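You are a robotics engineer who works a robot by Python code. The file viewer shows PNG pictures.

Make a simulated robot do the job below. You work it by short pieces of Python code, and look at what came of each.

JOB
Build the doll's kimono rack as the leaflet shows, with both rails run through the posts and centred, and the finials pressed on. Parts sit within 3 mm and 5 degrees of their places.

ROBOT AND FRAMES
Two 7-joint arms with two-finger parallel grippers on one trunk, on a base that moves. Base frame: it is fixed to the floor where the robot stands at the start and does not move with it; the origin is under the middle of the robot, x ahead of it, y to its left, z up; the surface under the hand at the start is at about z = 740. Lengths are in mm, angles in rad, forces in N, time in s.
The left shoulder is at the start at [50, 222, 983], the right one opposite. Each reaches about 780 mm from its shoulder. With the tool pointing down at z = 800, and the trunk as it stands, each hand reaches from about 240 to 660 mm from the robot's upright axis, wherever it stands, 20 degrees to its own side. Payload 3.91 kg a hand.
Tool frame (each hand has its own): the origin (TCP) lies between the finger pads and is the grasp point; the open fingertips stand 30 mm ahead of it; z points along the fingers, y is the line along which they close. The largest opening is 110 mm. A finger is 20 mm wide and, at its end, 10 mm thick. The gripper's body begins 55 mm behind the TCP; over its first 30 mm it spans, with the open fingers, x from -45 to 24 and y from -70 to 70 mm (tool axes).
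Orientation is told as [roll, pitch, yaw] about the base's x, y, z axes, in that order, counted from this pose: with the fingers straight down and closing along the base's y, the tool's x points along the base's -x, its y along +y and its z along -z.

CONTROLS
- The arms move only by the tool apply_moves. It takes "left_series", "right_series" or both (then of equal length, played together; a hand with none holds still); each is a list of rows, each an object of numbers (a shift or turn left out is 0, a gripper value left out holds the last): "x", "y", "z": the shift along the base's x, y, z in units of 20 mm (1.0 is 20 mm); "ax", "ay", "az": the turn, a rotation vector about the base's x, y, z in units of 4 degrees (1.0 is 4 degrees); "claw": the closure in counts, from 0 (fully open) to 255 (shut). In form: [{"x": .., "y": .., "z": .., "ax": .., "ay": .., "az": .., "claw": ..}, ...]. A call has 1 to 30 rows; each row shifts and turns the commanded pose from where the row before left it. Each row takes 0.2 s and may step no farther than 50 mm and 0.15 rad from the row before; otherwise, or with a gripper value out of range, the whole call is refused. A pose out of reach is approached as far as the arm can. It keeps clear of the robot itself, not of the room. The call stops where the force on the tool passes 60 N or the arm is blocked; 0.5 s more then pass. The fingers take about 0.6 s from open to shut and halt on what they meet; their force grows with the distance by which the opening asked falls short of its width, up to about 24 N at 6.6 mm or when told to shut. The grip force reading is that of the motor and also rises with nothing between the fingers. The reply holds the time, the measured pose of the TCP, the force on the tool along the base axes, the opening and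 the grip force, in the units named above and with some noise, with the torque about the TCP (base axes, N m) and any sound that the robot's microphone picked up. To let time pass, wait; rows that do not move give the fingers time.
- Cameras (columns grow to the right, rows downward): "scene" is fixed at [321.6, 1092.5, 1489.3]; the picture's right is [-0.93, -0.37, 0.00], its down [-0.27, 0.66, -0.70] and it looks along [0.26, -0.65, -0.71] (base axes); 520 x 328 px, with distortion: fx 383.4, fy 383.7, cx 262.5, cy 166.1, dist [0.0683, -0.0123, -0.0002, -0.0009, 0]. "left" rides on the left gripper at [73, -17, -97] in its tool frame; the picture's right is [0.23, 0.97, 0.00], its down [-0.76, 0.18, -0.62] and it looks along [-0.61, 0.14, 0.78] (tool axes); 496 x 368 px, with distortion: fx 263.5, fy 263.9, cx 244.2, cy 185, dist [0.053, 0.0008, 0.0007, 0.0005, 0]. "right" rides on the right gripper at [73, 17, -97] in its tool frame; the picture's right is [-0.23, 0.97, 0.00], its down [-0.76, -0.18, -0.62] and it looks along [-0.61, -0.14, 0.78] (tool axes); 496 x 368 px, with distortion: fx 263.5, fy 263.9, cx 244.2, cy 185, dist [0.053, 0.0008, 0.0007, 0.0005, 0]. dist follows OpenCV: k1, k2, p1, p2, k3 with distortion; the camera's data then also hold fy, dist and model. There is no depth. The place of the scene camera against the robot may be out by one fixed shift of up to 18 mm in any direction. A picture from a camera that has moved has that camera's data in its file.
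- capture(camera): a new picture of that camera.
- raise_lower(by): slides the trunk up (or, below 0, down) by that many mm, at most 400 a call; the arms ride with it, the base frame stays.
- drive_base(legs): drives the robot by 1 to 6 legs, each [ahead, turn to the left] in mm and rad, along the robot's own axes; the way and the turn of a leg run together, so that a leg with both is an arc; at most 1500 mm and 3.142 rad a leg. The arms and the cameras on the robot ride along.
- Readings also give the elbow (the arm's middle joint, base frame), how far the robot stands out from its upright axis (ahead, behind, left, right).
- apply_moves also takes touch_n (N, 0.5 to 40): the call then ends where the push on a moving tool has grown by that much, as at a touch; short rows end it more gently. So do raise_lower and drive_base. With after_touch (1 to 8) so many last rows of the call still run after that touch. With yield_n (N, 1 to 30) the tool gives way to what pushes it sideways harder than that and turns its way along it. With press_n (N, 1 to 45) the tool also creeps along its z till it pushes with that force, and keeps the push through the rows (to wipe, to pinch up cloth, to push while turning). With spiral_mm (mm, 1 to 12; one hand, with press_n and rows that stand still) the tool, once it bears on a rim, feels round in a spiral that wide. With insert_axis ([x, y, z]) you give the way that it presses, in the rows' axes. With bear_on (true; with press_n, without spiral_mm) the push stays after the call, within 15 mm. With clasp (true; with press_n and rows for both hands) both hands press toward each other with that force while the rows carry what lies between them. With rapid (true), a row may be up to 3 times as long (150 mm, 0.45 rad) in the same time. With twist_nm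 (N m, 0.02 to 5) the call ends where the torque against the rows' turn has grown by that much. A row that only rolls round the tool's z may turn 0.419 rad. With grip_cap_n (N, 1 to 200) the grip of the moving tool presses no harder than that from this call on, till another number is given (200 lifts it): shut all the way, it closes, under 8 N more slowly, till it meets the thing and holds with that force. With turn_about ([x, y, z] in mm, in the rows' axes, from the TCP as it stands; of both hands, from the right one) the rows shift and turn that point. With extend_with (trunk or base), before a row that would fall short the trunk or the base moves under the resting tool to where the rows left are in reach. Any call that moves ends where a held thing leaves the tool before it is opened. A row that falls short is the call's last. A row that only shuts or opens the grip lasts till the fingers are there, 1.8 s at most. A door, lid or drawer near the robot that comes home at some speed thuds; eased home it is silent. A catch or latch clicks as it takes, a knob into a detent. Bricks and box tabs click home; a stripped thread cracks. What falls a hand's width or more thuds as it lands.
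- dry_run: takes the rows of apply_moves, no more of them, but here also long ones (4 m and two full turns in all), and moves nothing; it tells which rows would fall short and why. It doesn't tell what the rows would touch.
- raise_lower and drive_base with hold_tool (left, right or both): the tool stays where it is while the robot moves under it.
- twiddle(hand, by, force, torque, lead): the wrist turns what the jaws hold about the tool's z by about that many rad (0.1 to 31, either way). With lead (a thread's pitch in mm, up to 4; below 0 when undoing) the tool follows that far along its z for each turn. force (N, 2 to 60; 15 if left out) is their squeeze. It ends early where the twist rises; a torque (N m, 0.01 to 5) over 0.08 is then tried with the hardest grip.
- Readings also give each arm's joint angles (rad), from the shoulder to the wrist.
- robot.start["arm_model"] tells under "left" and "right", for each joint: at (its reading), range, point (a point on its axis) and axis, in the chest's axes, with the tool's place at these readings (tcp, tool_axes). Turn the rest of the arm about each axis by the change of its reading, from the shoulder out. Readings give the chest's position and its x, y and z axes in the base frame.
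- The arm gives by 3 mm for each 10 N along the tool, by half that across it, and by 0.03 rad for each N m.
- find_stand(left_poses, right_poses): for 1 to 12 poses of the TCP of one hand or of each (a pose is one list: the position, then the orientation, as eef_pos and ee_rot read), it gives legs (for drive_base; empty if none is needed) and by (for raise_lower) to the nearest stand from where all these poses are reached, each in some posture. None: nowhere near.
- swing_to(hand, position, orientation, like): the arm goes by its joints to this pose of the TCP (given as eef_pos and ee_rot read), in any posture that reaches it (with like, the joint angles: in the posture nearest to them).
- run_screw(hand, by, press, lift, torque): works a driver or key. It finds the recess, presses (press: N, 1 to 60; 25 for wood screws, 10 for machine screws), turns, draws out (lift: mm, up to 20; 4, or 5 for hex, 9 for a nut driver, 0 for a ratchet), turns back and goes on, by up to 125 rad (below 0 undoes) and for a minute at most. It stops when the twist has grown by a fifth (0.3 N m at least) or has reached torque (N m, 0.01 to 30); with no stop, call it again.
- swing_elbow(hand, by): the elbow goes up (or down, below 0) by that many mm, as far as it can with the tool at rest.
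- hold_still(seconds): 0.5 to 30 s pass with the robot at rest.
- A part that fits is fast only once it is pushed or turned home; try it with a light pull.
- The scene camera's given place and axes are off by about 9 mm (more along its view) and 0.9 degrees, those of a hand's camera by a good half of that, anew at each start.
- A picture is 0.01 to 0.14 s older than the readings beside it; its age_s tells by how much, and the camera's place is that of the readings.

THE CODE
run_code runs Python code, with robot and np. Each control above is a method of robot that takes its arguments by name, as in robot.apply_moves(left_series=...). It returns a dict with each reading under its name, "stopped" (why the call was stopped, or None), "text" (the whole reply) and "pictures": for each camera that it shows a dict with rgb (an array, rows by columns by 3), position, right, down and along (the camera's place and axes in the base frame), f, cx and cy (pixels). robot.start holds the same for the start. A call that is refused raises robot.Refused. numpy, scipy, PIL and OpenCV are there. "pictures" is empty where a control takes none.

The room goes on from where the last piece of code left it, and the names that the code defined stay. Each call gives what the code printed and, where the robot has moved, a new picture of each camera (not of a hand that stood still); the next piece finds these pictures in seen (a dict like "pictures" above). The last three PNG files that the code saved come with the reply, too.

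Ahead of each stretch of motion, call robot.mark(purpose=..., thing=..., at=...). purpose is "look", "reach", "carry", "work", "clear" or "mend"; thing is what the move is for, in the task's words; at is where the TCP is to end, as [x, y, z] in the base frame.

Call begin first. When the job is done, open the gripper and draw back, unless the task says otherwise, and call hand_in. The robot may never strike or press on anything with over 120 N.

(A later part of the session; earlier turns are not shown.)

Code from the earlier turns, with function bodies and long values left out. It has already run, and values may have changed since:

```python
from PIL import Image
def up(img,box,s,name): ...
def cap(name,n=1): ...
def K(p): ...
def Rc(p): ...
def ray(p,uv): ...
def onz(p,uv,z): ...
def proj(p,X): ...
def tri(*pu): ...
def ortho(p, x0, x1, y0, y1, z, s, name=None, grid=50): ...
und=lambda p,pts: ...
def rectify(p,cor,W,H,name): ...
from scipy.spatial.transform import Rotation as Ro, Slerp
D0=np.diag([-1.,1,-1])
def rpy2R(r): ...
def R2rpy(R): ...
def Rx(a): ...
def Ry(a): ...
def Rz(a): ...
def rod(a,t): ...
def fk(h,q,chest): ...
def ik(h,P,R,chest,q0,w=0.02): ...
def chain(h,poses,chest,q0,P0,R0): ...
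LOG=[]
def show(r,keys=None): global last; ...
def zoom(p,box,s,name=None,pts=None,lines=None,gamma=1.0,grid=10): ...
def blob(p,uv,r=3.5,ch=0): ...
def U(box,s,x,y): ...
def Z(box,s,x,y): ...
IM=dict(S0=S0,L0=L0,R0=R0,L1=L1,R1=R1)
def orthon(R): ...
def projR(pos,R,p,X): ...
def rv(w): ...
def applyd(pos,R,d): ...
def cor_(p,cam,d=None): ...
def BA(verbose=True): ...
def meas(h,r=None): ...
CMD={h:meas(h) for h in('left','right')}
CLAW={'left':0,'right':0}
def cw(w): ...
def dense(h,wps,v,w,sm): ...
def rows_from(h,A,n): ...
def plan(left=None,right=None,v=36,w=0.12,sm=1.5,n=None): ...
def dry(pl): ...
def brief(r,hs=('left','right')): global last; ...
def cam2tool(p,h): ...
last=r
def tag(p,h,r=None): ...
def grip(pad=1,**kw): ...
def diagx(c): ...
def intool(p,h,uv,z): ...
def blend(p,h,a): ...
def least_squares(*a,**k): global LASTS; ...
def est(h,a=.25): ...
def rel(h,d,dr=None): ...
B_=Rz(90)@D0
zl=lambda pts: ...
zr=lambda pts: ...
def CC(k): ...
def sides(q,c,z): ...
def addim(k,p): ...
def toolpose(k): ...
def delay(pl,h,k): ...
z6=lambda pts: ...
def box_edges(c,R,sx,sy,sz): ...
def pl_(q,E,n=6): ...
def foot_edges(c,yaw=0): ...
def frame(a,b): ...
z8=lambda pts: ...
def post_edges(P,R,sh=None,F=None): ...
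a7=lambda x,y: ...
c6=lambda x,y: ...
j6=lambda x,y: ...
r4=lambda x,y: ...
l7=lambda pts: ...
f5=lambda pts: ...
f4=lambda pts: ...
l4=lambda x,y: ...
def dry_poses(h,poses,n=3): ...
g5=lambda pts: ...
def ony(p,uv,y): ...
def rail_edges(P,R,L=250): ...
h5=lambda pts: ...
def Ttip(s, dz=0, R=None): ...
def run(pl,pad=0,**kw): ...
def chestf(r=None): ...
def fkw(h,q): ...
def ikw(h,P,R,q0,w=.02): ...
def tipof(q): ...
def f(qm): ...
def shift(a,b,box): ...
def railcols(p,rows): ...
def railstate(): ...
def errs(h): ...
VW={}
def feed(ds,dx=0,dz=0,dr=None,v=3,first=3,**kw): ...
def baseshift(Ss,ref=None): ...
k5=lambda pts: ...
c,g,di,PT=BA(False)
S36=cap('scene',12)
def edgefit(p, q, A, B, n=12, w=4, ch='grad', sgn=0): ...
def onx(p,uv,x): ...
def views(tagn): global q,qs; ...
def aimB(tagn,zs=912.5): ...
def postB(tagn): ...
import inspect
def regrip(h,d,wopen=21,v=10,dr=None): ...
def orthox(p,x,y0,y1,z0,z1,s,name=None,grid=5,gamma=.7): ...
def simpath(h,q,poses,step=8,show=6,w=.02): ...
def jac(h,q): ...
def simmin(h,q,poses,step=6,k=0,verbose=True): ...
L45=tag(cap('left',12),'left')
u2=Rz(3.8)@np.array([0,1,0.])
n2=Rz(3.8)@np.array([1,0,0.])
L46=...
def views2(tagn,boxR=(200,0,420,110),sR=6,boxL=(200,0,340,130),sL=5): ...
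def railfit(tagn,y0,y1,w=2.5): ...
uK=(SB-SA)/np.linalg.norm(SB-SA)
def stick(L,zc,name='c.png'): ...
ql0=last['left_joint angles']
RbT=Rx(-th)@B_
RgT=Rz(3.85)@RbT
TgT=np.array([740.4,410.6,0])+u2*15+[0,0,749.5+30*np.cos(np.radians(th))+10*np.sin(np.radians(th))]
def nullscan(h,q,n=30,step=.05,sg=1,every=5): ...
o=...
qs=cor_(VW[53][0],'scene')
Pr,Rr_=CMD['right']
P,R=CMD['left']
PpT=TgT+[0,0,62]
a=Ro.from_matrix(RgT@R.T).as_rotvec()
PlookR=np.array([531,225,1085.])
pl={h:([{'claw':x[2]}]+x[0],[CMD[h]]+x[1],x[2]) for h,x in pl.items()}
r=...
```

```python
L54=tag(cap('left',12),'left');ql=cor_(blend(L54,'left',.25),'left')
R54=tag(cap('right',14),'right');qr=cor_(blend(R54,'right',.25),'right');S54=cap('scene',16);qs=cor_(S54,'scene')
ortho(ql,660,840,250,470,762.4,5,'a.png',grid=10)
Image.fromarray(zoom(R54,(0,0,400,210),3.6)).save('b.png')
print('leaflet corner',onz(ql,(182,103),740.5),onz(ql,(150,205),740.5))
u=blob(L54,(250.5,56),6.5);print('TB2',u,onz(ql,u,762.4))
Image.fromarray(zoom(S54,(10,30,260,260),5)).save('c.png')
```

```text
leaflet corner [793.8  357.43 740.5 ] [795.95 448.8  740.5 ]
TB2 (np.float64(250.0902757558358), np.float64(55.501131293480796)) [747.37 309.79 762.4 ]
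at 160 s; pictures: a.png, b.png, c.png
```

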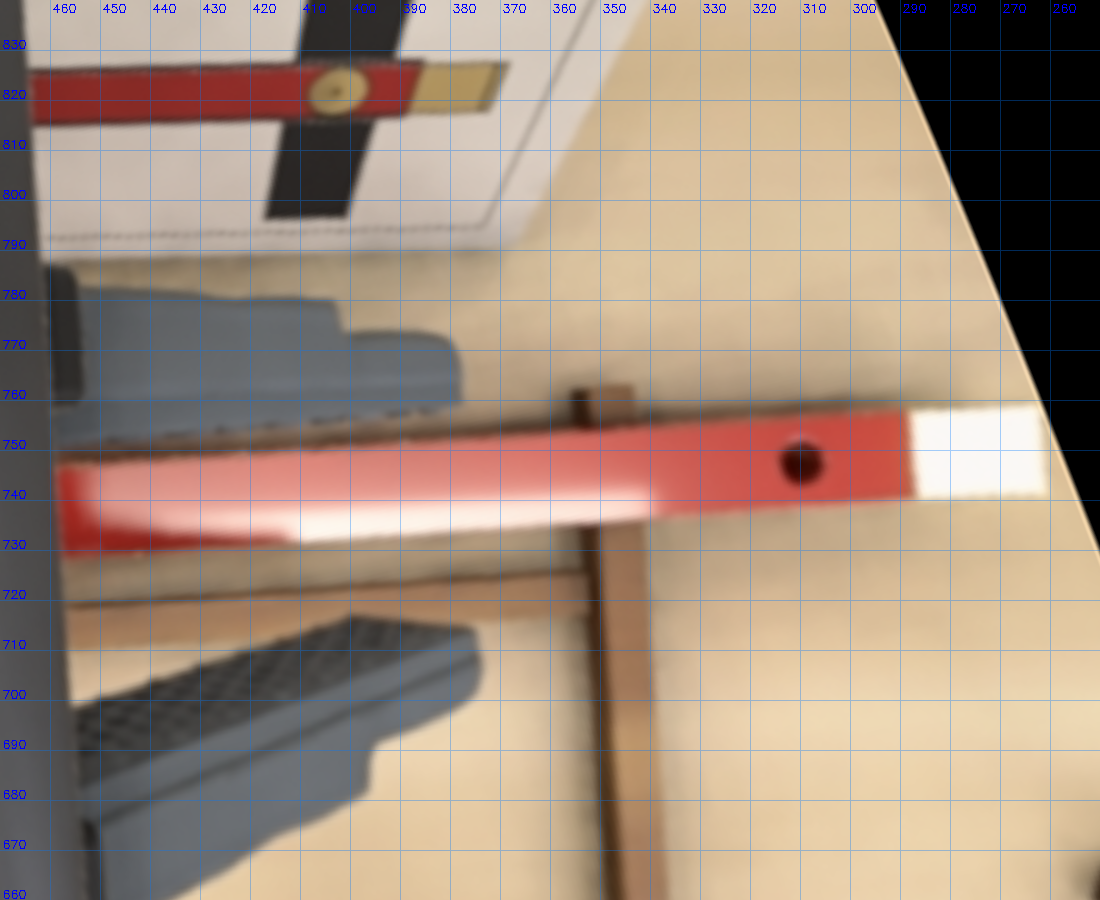

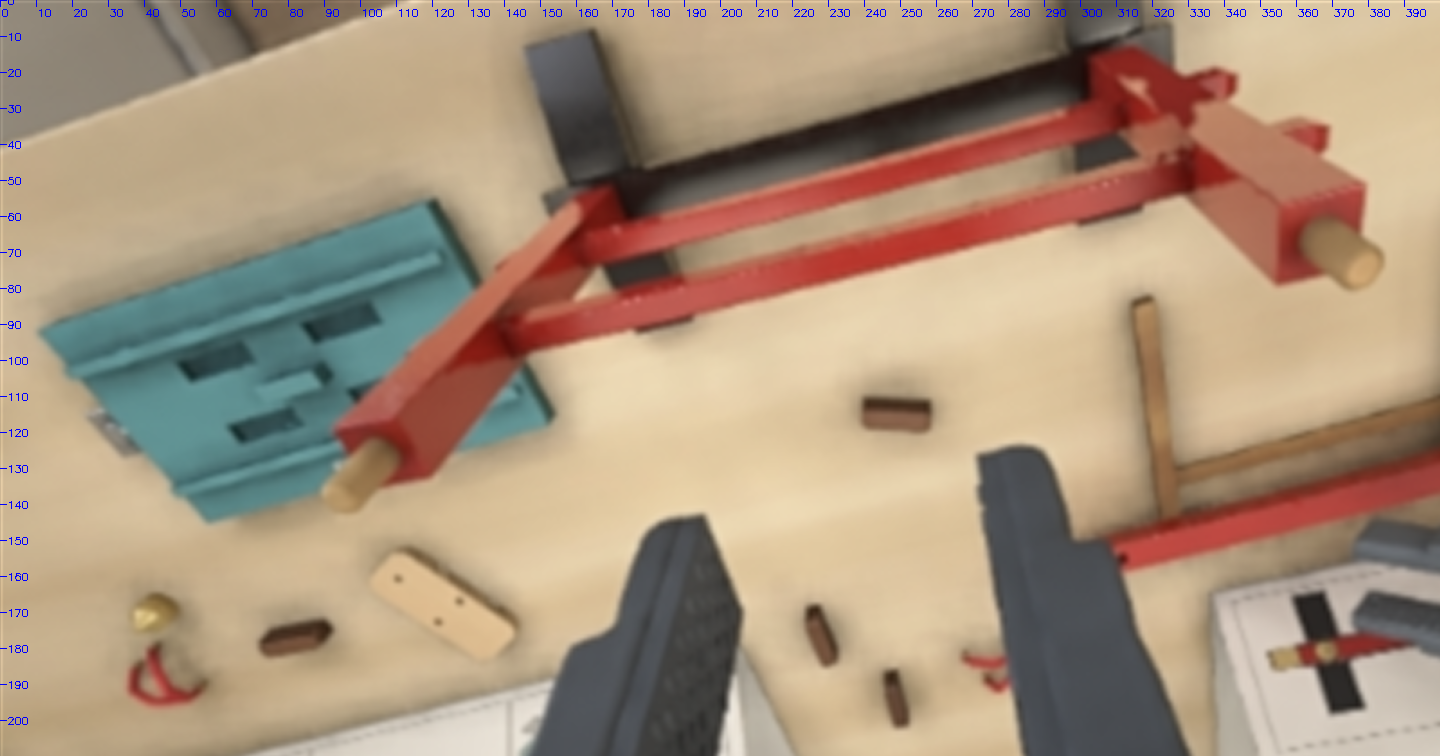

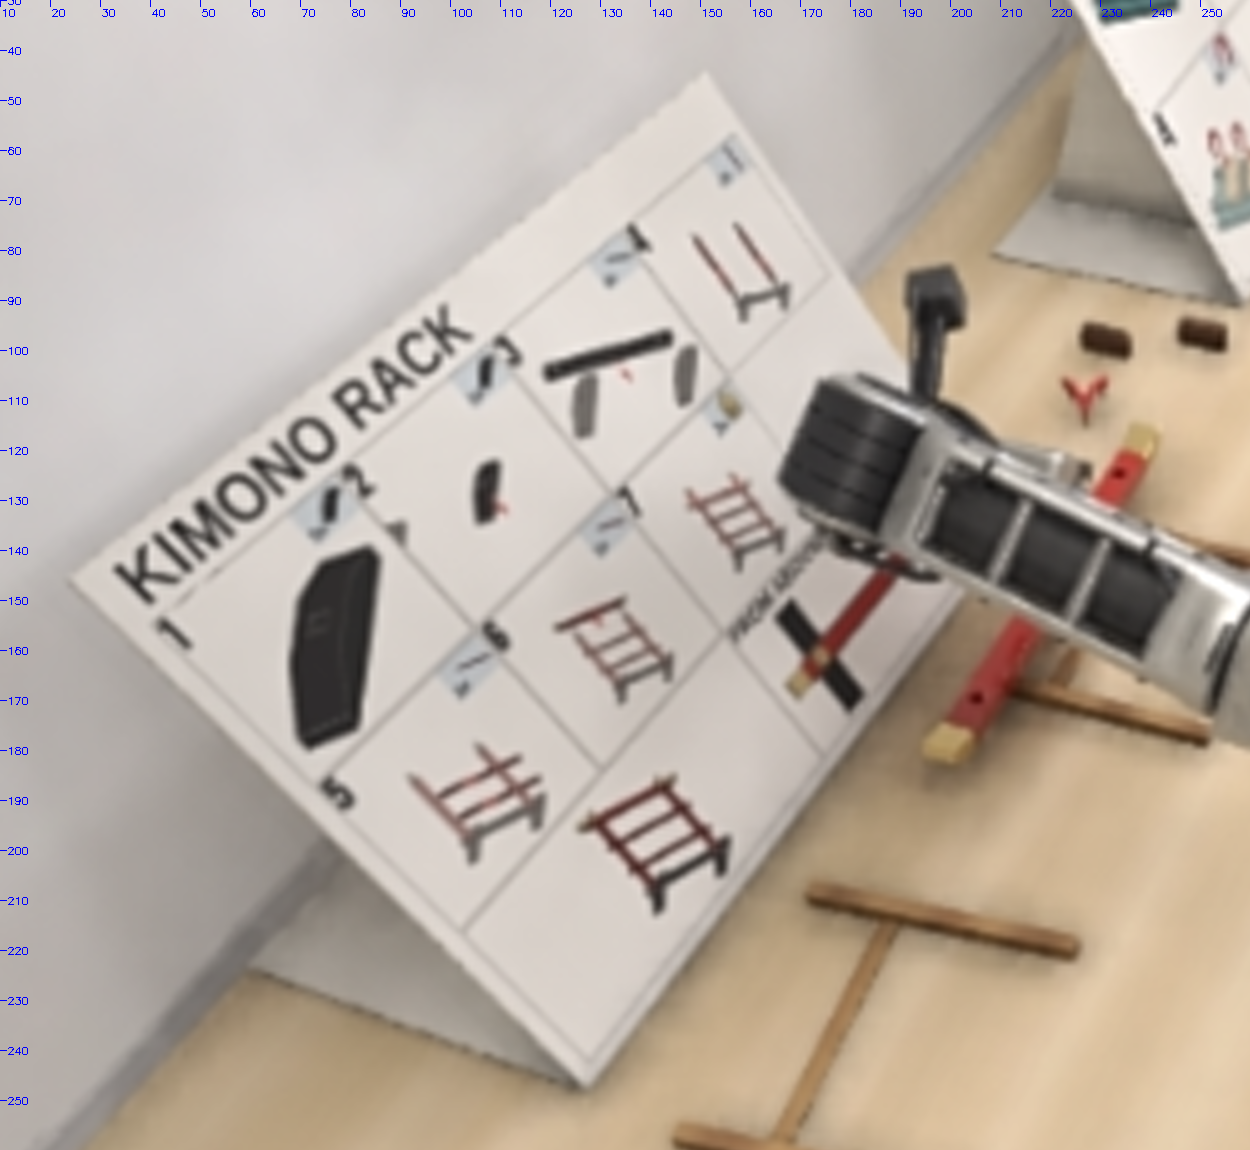

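```python
bl=onz(qs,(127,247.5),742);tl=ony(qs,(23.5,146),bl[1]);print(bl,tl,np.degrees(np.arctan2(tl[0]-bl[0],tl[2]-bl[2])))
lean=np.arctan2(tl[0]-bl[0],tl[2]-bl[2]);nL=np.array([-np.cos(lean),0,np.sin(lean)]);p0=np.array([793.5,400,742])
for c in([-45,-70,-55],[24,-70,-55],[-45,-70,-85],[-50,-70,-130],[-10,-26,30]):
    X=TgT+RgT@np.array(c,float);print(c,X,'clear',((X-p0)@nL).round(1))
# overlay of the ideal rack
def rack_edges(A,B,dA=(0,0),dB=(0,0),bar=False):
    E=[];A=np.array(A,float);B=np.array(B,float);u=np.r_[(A-B)[:2],0];u/=np.linalg.norm(u);W=np.c_[np.cross(u,[0,0,1]),u,[0,0,1]]
    for c in(A,B):
        E+=box_edges(np.r_[c[:2],877.3],W,16,16,210)
        for z,r_ in((982.3,4),(1002,4),(1005.3,2.5)):
            t=np.linspace(0,2*np.pi,13);Pc=np.c_[c[0]+r_*np.cos(t),c[1]+r_*np.sin(t),np.full(13,z)];E+=[(Pc[i],Pc[i+1]) for i in range(12)]
    m=(A+B)/2
    for z in(831.9,911.9):
        E+=box_edges(np.r_[m[:2],z],W,8,242.6,12)+box_edges(np.r_[m[:2],z],W,4,250,8)
    return E
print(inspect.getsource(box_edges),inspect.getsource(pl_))
E=rack_edges([532.3,319.9],[530.6,119.6])
ls=pl_(qr,E,4)
a_=np.hstack([zoom(R54,(80,40,190,150),6),zoom(R54,(285,0,395,110),6)]);b_=np.hstack([zoom(R54,(80,40,190,150),6,lines=ls),zoom(R54,(285,0,395,110),6,lines=ls)])
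Image.fromarray(np.vstack([a_,b_])).save('a.png')
```

```text
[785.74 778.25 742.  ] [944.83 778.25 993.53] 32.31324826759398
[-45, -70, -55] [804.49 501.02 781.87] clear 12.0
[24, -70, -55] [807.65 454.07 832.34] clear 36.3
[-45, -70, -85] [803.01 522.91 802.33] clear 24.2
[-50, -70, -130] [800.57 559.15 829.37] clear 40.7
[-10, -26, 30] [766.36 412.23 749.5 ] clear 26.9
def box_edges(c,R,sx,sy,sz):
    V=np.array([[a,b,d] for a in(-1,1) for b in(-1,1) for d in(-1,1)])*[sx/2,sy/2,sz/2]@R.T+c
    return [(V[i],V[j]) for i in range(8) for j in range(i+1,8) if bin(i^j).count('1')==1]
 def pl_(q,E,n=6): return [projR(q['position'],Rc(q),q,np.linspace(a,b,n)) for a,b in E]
at 160 s; pictures: a.png
```

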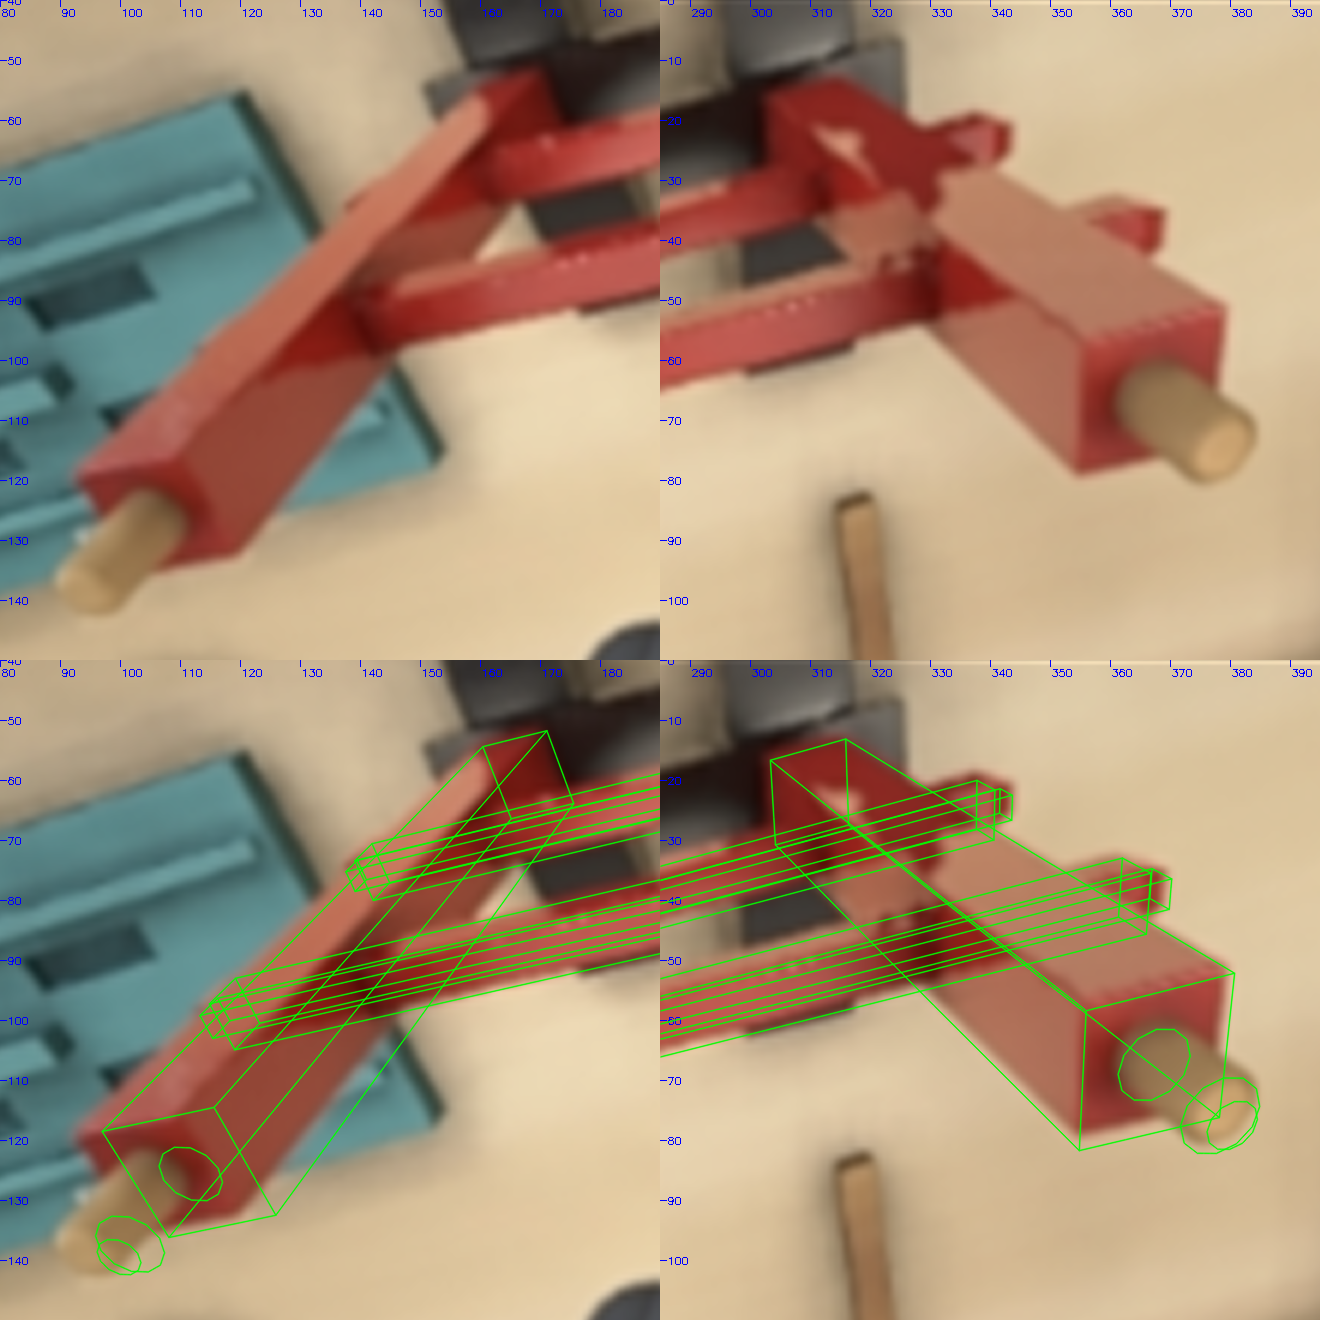

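```python
from scipy.optimize import least_squares
def postfit(p,q,A0,T0,edges,topedges,it=3,verbose=True):
    # A0 base xy, T0 top xy ; edges: list of (sx,sy,z0,z1) vertical edges ; topedges: list of corner pairs on the top face
    x=np.r_[A0,T0].astype(float)
    def pt(x,sx,sy,z): f=(z-772.3)/210;c=x[:2]+(x[2:]-x[:2])*f;return np.array([c[0]+8*sx,c[1]+8*sy,z])
    segs=[((sx,sy,z0),(sx,sy,z1)) for sx,sy,z0,z1 in edges]+list(topedges)
    for i in range(it):
        obs=[edgefit(p,q,pt(x,*a),pt(x,*b),w=(2.5,1.8,1.5)[min(i,2)],n=7) for a,b in segs]
        def res(x):
            o=[]
            for (a,b),U in zip(segs,obs):
                X0,X1=pt(x,*a),pt(x,*b);n=np.cross(X0-q['position'],X1-q['position']);n/=np.linalg.norm(n)
                o+=[ray(q,u)@n/np.linalg.norm(ray(q,u))*q['f'] for u in U]
            return np.array(o)
        s=least_squares(res,x,loss='soft_l1',f_scale=.3);x=s.x
    if verbose: print('base',x[:2],'top',x[2:],'rms px',np.sqrt(np.mean(s.fun**2)).round(2),[np.round(m.mean(),2) for m in np.split(s.fun,np.cumsum([len(U) for U in obs])[:-1])])
    return x
xB=postfit(R54,qr,[530.3,118],[530,115.5],[(-1,-1,790,825),(-1,-1,845,900),(-1,-1,925,975),(1,1,925,975),(1,1,850,885),(-1,1,930,975)],[((-1,-.6,772.3),(-1,.6,772.3)),((1,.2,982.3),(1,.8,982.3)),((-.8,-1,982.3),(-.4,-1,982.3)),((-.6,1,772.3),(.3,1,772.3))])
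xA=postfit(R54,qr,[532,319],[531.5,319.5],[(-1,1,780,815),(-1,1,850,890),(-1,1,930,975),(1,-1,925,975),(1,-1,830,870)],[((-1,-.6,772.3),(-1,.6,772.3)),((1,-.8,982.3),(1,-.1,982.3)),((-.8,1,982.3),(-.2,1,982.3)),((-.6,-1,772.3),(.3,-1,772.3))])
print('B top shift scene',shift(VW[37][0],S54,(324,41,335,47)),baseshift(S54,S36))
Image.fromarray(np.hstack([zoom(VW[37][0],(310,30,345,120),10),zoom(VW[51][0],(310,30,345,120),10),zoom(S54,(295,30,345,120),10)])).save('a.png')
```

```text
base [529.52 118.51] top [529.52 115.76] rms px 0.33 [np.float64(-0.33), np.float64(-0.03), np.float64(-0.17), np.float64(0.47), np.float64(0.3), np.float64(-0.16), np.float64(-0.24), np.float64(0.01), np.float64(-0.05), np.float64(0.03)]
base [531.11 318.7 ] top [530.55 319.15] rms px 0.29 [np.float64(0.2), np.float64(0.05), np.float64(0.33), np.float64(-0.39), np.float64(-0.16), np.float64(-0.13), np.float64(-0.01), np.float64(0.06), np.float64(-0.03)]
B top shift scene [0.27 0.06] [array([0.55, 1.25]), array([-0.1 ,  0.45])]
at 160 s; pictures: a.png
```

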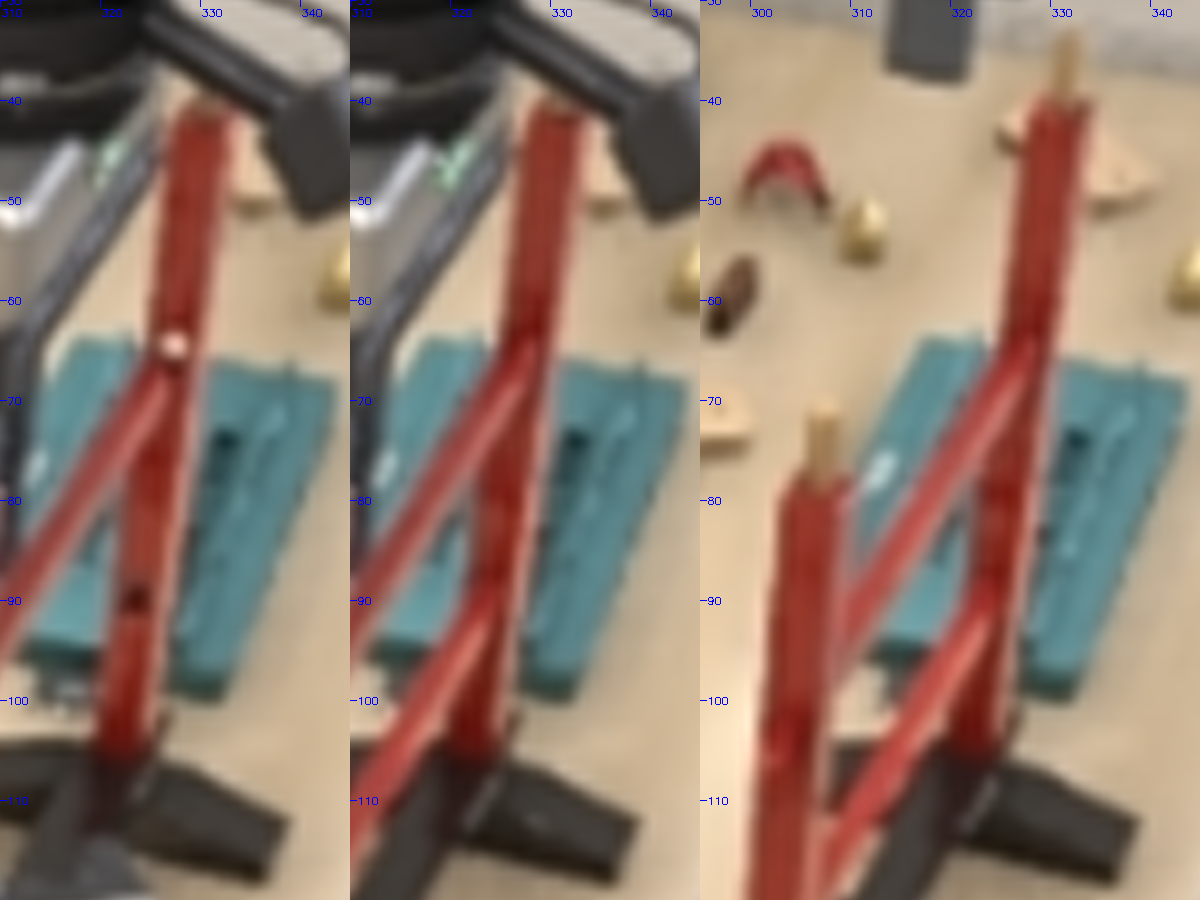

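```python
F2,e_=tri((qr,(42.8,170.5)),(qs,(311.3,53.3)));print('F2',F2,e_,onz(qr,(42.8,170.5),754),onz(qs,(311.3,53.3),754),'F1',onz(qs,(344.4,57.8),754))
q45=cor_(blend(L45,'left',.25),'left');u=blob(L45,(80,132.5),9.5);TB1=onz(q45,u,762.4)
q46=cor_(blend(L46,'left',.25),'left');u=blob(L46,(33.5,92),13);print(TB1,onz(q46,u,762.4),tri((q45,blob(L45,(80,132.5),9.5)),(q46,u)))
TB2=onz(ql,blob(L54,(250.5,56),6.5),762.4);print(TB2,np.linalg.norm(TB1-TB2))
for off in(9,-9):
    c=(TB1+TB2)/2;pts=edgefit(L54,ql,c+u2*40+n2*off,c-u2*115+n2*off,w=2.5,n=14);X=np.array([onz(ql,u,762.4) for u in pts]);cf=np.polyfit(X[:,1]-410,X[:,0],1);print(off,np.degrees(-cf[0]).round(2),cf[1].round(2))
print(errs('left'))
ortho(qr,560,800,-300,-80,750,4,'a.png',grid=20);
```

```text
F2 [ 668.55 -201.61  754.47] [0.5386660497455683, 0.5386660497458111] [ 668.18 -201.84  754.  ] [ 669.37 -202.87  754.  ] F1 [ 544.81 -219.68  754.  ]
[733.99 510.33 762.4 ] [733.75 510.33 762.4 ] (array([734.43, 510.03, 761.42]), [0.059988446520993804, 0.05998844652097965])
[747.37 309.79 762.4 ] 200.988661533042
9 3.94 750.03
-9 3.78 732.13
(array([ 1.38,  1.82, -0.08]), array([-0., -0., -0.]))
at 160 s; pictures: a.png
```

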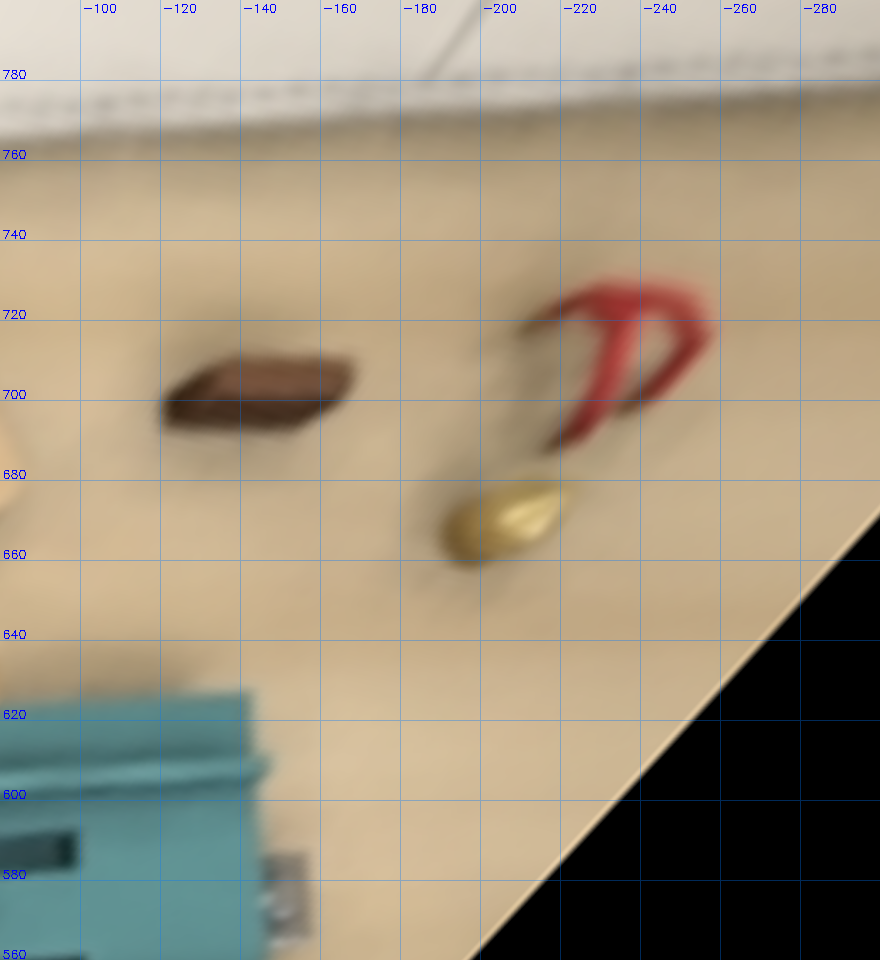

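```python
cT=np.array([740.9,410.0,0])
TgT=cT+u2*15+[0,0,777.3];Tc=TgT-np.array([1.4,.6,-.4])
PF2=np.array([667,-202,838.])
plR=plan(right=[(np.array([560,95,1078.]),D0,None,30),(PF2+[-8,25,50],D0,None,36),(PF2,D0,None,24)],sm=1.5);n=len(plR['right'][0])
plL=plan(left=[(Tc+[0,0,10],RgT,None,12),(Tc,RgT,None,5)],sm=1,n=n)
pl={**plR,**plL}
for b_ in pl['right'][1]: print(b_[0].round(),end='')
o=simmin('right',last['right_joint angles'],pl['right'][1][2::3]+[pl['right'][1][-1]])
if dry(pl):
    robot.mark(purpose='reach',thing='top bar (left hand), finial (right hand)',at=list(Tc))
    r=run(pl,pad=1)
    L55=tag(cap('left',12),'left');ql5=cor_(blend(L55,'left',.25),'left');print(est('left'))
    R55=tag(cap('right',14),'right');qr5=cor_(blend(R55,'right',.25),'right')
    ortho(qr5,620,740,-260,-140,750,7,'a.png',grid=10)
    ortho(ql5,690,790,290,470,762.4,6,'b.png',grid=10)
```

```text
[ 531.  224. 1085.][ 534.  210. 1084.][ 540.  183. 1083.][ 546.  156. 1081.][ 553.  127. 1080.][ 560.   99. 1075.][ 569.   71. 1061.][ 579.   43. 1042.][ 589.   16. 1023.][ 599.  -11. 1004.][609. -39. 985.][619. -66. 965.][629. -94. 946.][ 639. -121.  927.][ 649. -149.  908.][ 657. -173.  888.][ 662. -187.  868.][ 665. -197.  849.][ 667. -201.  839.][ 667. -202.  838.]  -> [ 540.  183. 1083.] [ 1.92  0.68 -1.57  2.12  1.91 -1.61  1.42] elbow [ 480.  -98. 1254.] wrist [ 540.  183. 1273.] margin 0.39 q2max 0.68
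  -> [ 560.   99. 1075.] [ 1.89  0.95 -1.6   2.12  1.85 -1.67  1.16] elbow [ 429. -156. 1231.] wrist [ 560.   99. 1265.] margin 0.34 q2max 0.95
  -> [ 589.   16. 1023.] [ 1.79  1.15 -1.68  2.03  1.69 -1.61  0.86] elbow [ 385. -189. 1199.] wrist [ 589.   16. 1213.] margin 0.34 q2max 1.15
  -> [619. -66. 965.] [ 1.68  1.23 -1.75  1.81  1.59 -1.48  0.55] elbow [ 364. -200. 1180.] wrist [ 619.  -66. 1155.] margin 0.4 q2max 1.23
  -> [ 649. -149.  908.] [ 1.56  1.2  -1.8   1.47  1.59 -1.33  0.24] elbow [ 372. -196. 1165.] wrist [ 649. -149. 1098.] margin 0.53 q2max 1.24
  -> [ 665. -197.  849.] [ 1.42  1.1  -1.82  1.16  1.66 -1.19  0.02] elbow [ 396. -183. 1143.] wrist [ 665. -196. 1039.] margin 0.69 q2max 1.2
  -> [ 667. -202.  838.] [ 1.39  1.08 -1.82  1.11  1.68 -1.17 -0.01] elbow [ 401. -180. 1138.] wrist [ 667. -202. 1028.] margin 0.75 q2max 1.09
20 rows: every row is in reach
t 164.0 stopped: None chest z 1174.0
  right pos [ 668.7 -200.6  835.9] err [ 1.7  1.4 -2.1] roterr(mrad) [-1. -9. -0.] F [0.2, 0.1, 0.5] T [0.01, -0.03, 0.01] w 40.2 0.1
    q [1.358, 1.086, -1.773, 1.112, 1.655, -1.169, -0.002] elbow [397.2, -180.8, 1136.9]
  left pos [739.2 425.9 778. ] err [0.69 1.53 0.3 ] roterr(mrad) [-3. -0.  1.] F [0.1, -0.1, 0.2] T [-0.02, 0.0, 0.01] w 28.9 0.1
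    q [0.59, 0.216, -0.208, 0.96, 1.117, -1.442, 1.625] elbow [442.6, 577.9, 941.8]
  >> left joints allow a turn about the tool's z of: [4.538, -1.396]
  >> right joints allow a turn about the tool's z of: [2.967, -2.967]
(array([739.12, 426.28, 778.18]), array([[ 0.05, -1.  ,  0.05],
       [-0.68, -0.07, -0.73],
       [ 0.73, -0.  , -0.68]]))
at 164 s; pictures: scene, right, left, a.png, b.png
```

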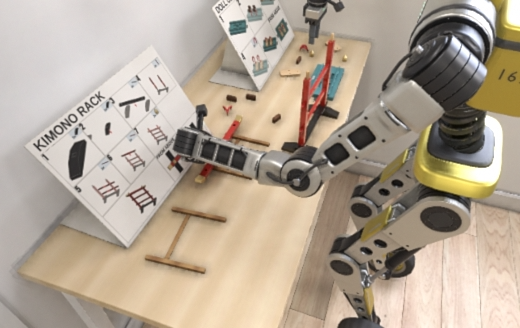

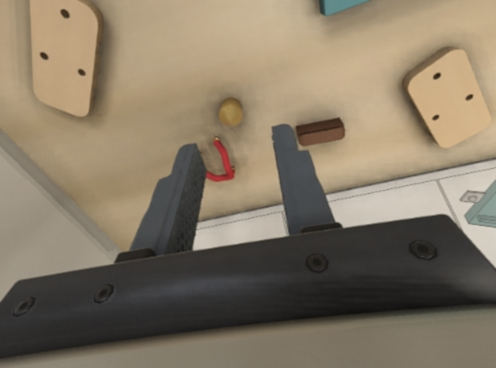

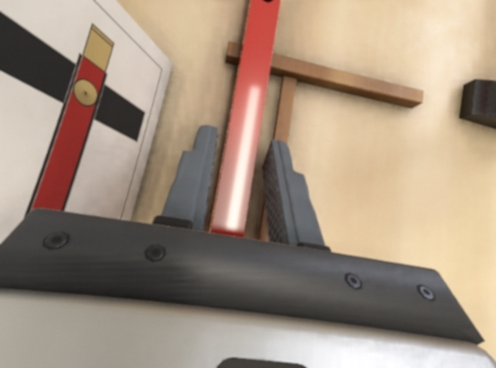

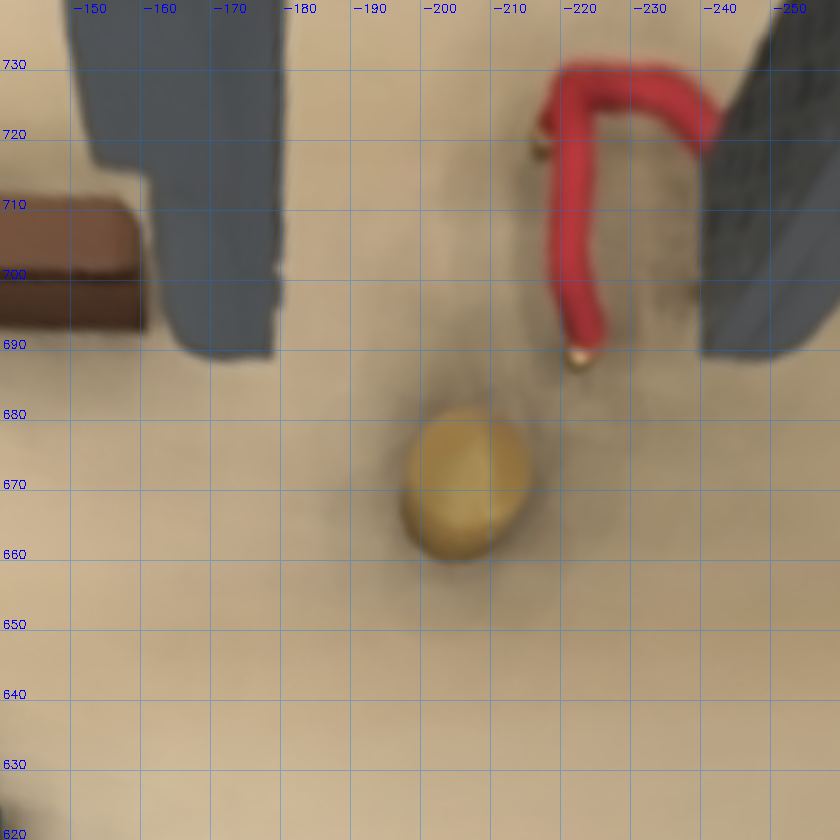

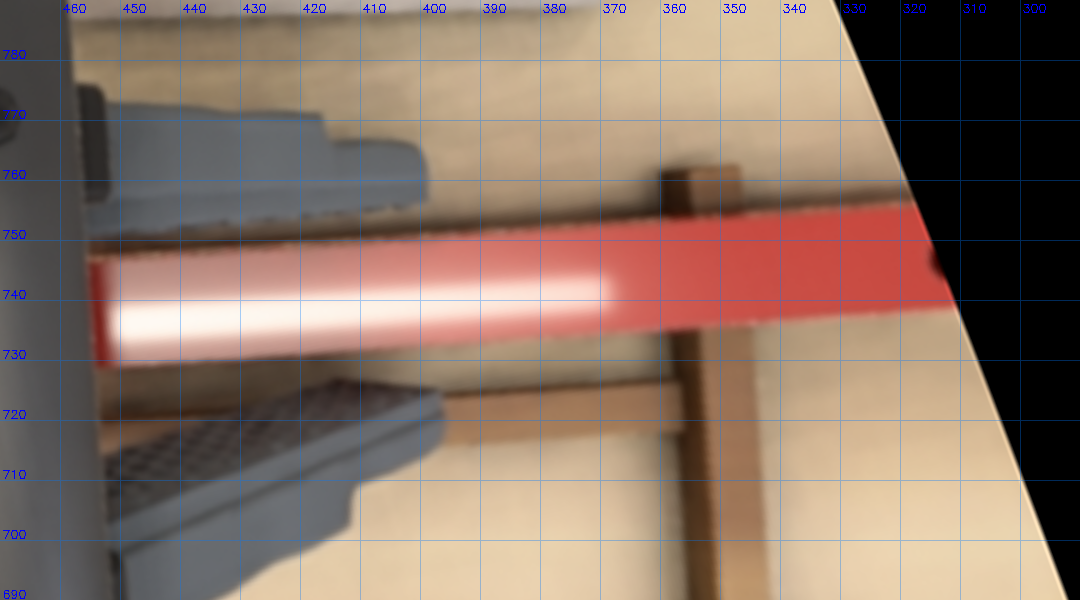

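```python
S55=cap('scene',24);qs=cor_(S55,'scene')
a=zoom(R55,(210,90,250,135),14,gamma=.8);b=zoom(R54,(28,155,58,187),20)[:630]
c=zoom(S55,(336,48,352,66),35)[:630]
Image.fromarray(np.hstack([a[:630],b,c])).save('a.png')
print([k for k in IM])
```

```text
['S0', 'L0', 'R0', 'L1', 'R1', 'L2', 'R2', 'L3', 'R3', 'L7', 'R7', 'R6', 'L8', 'R8', 'R10', 'R12', 'L10', 'L6', 'L16', 'L17', 'L18', 'L20', 'L24', 'L25', 'L26', 'R28', 'R35', 'R36']
at 164 s; pictures: a.png
```

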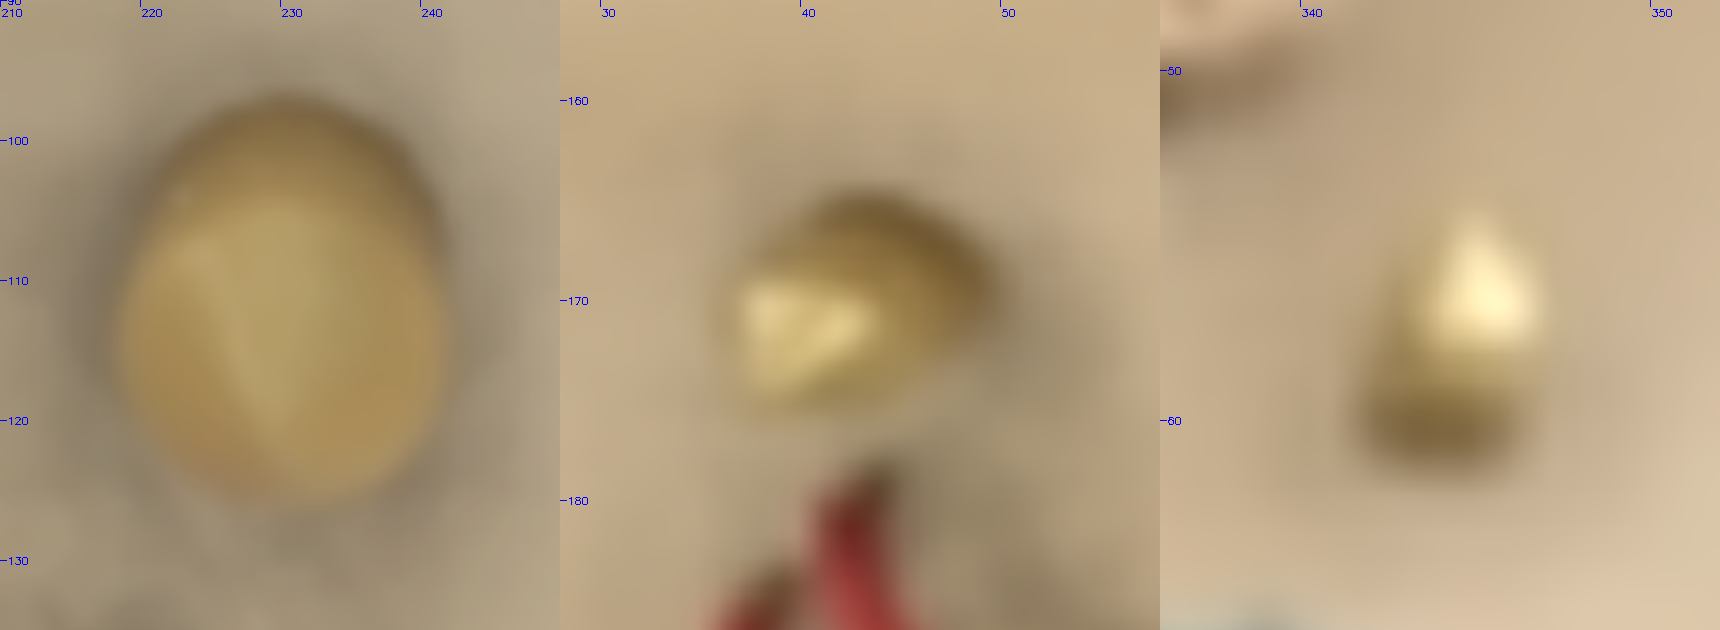

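```python
def circ(c,r,z,n=40):
    t=np.linspace(0,2*np.pi,n+1);return np.c_[c[0]+r*np.cos(t),c[1]+r*np.sin(t),np.full(n+1,z)]
def finfit(q,base,top,zb=740.5,x0=(671,-206,9,15)):
    def res(x):
        return [np.linalg.norm(onz(q,u,zb)[:2]-x[:2])-x[2] for u in base]+[np.linalg.norm(onz(q,u,zb+x[3])[:2]-x[:2])-x[2] for u in top]
    s=least_squares(res,x0);print(s.x,np.round(s.fun,1));return s.x
fx=finfit(qr5,[(230.5,96.7),(224,99),(237,99.2),(221.3,102.5),(240.3,103.3)],[(218.4,114.5),(242.1,114.5),(230.5,126.4),(222,123),(238.7,123),(229.5,104.2)])
print('apex',onx(qr5,(229.7,123),fx[0]))
ls=[proj(qr,circ(fx,fx[2],740.5)),proj(qr,circ(fx,fx[2],740.5+fx[3])),proj(qr,np.array([[fx[0],fx[1],740.5],[fx[0],fx[1],768]]))]
ls5=[proj(qr5,circ(fx,fx[2],740.5)),proj(qr5,circ(fx,fx[2],740.5+fx[3])),proj(qr5,np.array([[fx[0],fx[1],740.5],[fx[0],fx[1],768]]))]
Image.fromarray(np.hstack([zoom(R55,(210,90,250,135),14,lines=ls5)[:630],zoom(R54,(28,155,58,187),20,lines=ls)[:630]])).save('a.png')
print(errs('right'))
```

```text
[ 671.6  -206.59    8.51   13.36] [ 0.3  0.1 -0.1 -0.2 -0.3  0.   0.2  0.   0.  -0.1 -0. ]
apex [ 671.6  -206.44  765.84]
(array([ 1.16,  2.21, -1.12]), array([-0.  , -0.01,  0.  ]))
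at 164 s; pictures: a.png
```

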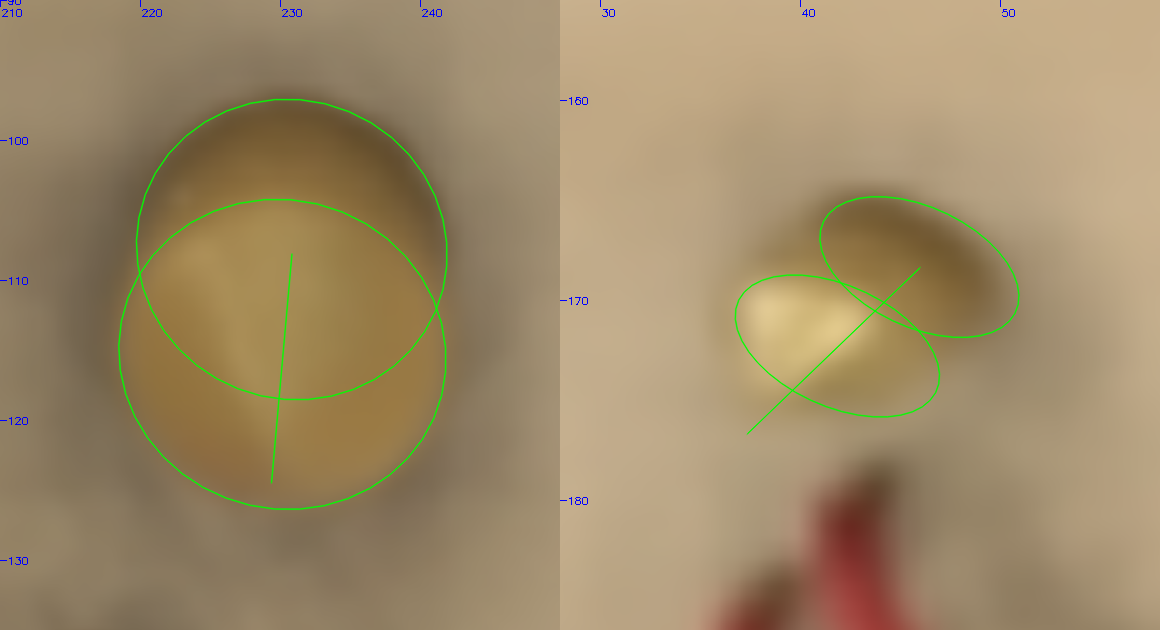

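```python
F2c=np.array([671.6,-206.6,773.5]);RF=rv(np.array([0,.005,0]))@D0
Tc=F2c-np.array([1.2,1.7,-1.2])
pl=plan(right=[(Tc+[0,0,30],RF,cw(32),16),(Tc+[0,0,8],RF,None,12),(Tc,RF,None,5)],sm=1)
n=len(pl['right'][0]);pl['left']=([{'claw':255}]+[{'x':0.0}]*(n-1),[CMD['left']]*n,255)
robot.mark(purpose='reach',thing='finial (right hand); left hand grips the top bar',at=list(F2c))
r=run(pl,pad=1)
print(est('right'),est('left'))
R56=tag(cap('right',12),'right');qr6=cor_(blend(R56,'right',.25),'right')
ls5=[proj(qr6,circ(fx,fx[2],740.5)),proj(qr6,circ(fx,fx[2],740.5+fx[3]))]
Image.fromarray(zoom(R56,(170,100,300,200),8,lines=ls5)).save('a.png')
L56=tag(cap('left',12),'left');ql6=cor_(blend(L56,'left',.25),'left');ortho(ql6,710,770,300,460,762.4,7,'b.png',grid=10);
```

```text
t 165.9 stopped: None chest z 1170.2
  right pos [ 671.6 -208.3  773.3] err [ 1.2  0.  -1.4] roterr(mrad) [-3. -4.  1.] F [-0.6, 0.9, 0.4] T [-0.01, -0.01, 0.03] w 32.0 0.1
    q [1.223, 0.96, -1.785, 0.892, 1.735, -1.059, -0.11] elbow [424.0, -158.8, 1101.6]
  left pos [739.3 425.9 778.1] err [0.79 1.53 0.4 ] roterr(mrad) [-3.  0. -1.] F [-0.2, -0.3, 0.6] T [0.0, 0.03, 0.0] w 17.0 23.8
    q [0.59, 0.216, -0.204, 0.969, 1.114, -1.447, 1.628] elbow [442.9, 576.1, 935.5]
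  >> left joints allow a turn about the tool's z of: [4.538, -1.396]
  >> right joints allow a turn about the tool's z of: [3.142, -2.793]
(array([ 671.38, -207.1 ,  774.26]), array([[-1., -0., -0.],
       [-0.,  1., -0.],
       [ 0., -0., -1.]])) (array([739.15, 426.26, 778.28]), array([[ 0.05, -1.  ,  0.05],
       [-0.68, -0.07, -0.73],
       [ 0.73, -0.  , -0.68]]))
at 166 s; pictures: scene, right, left, a.png, b.png
```

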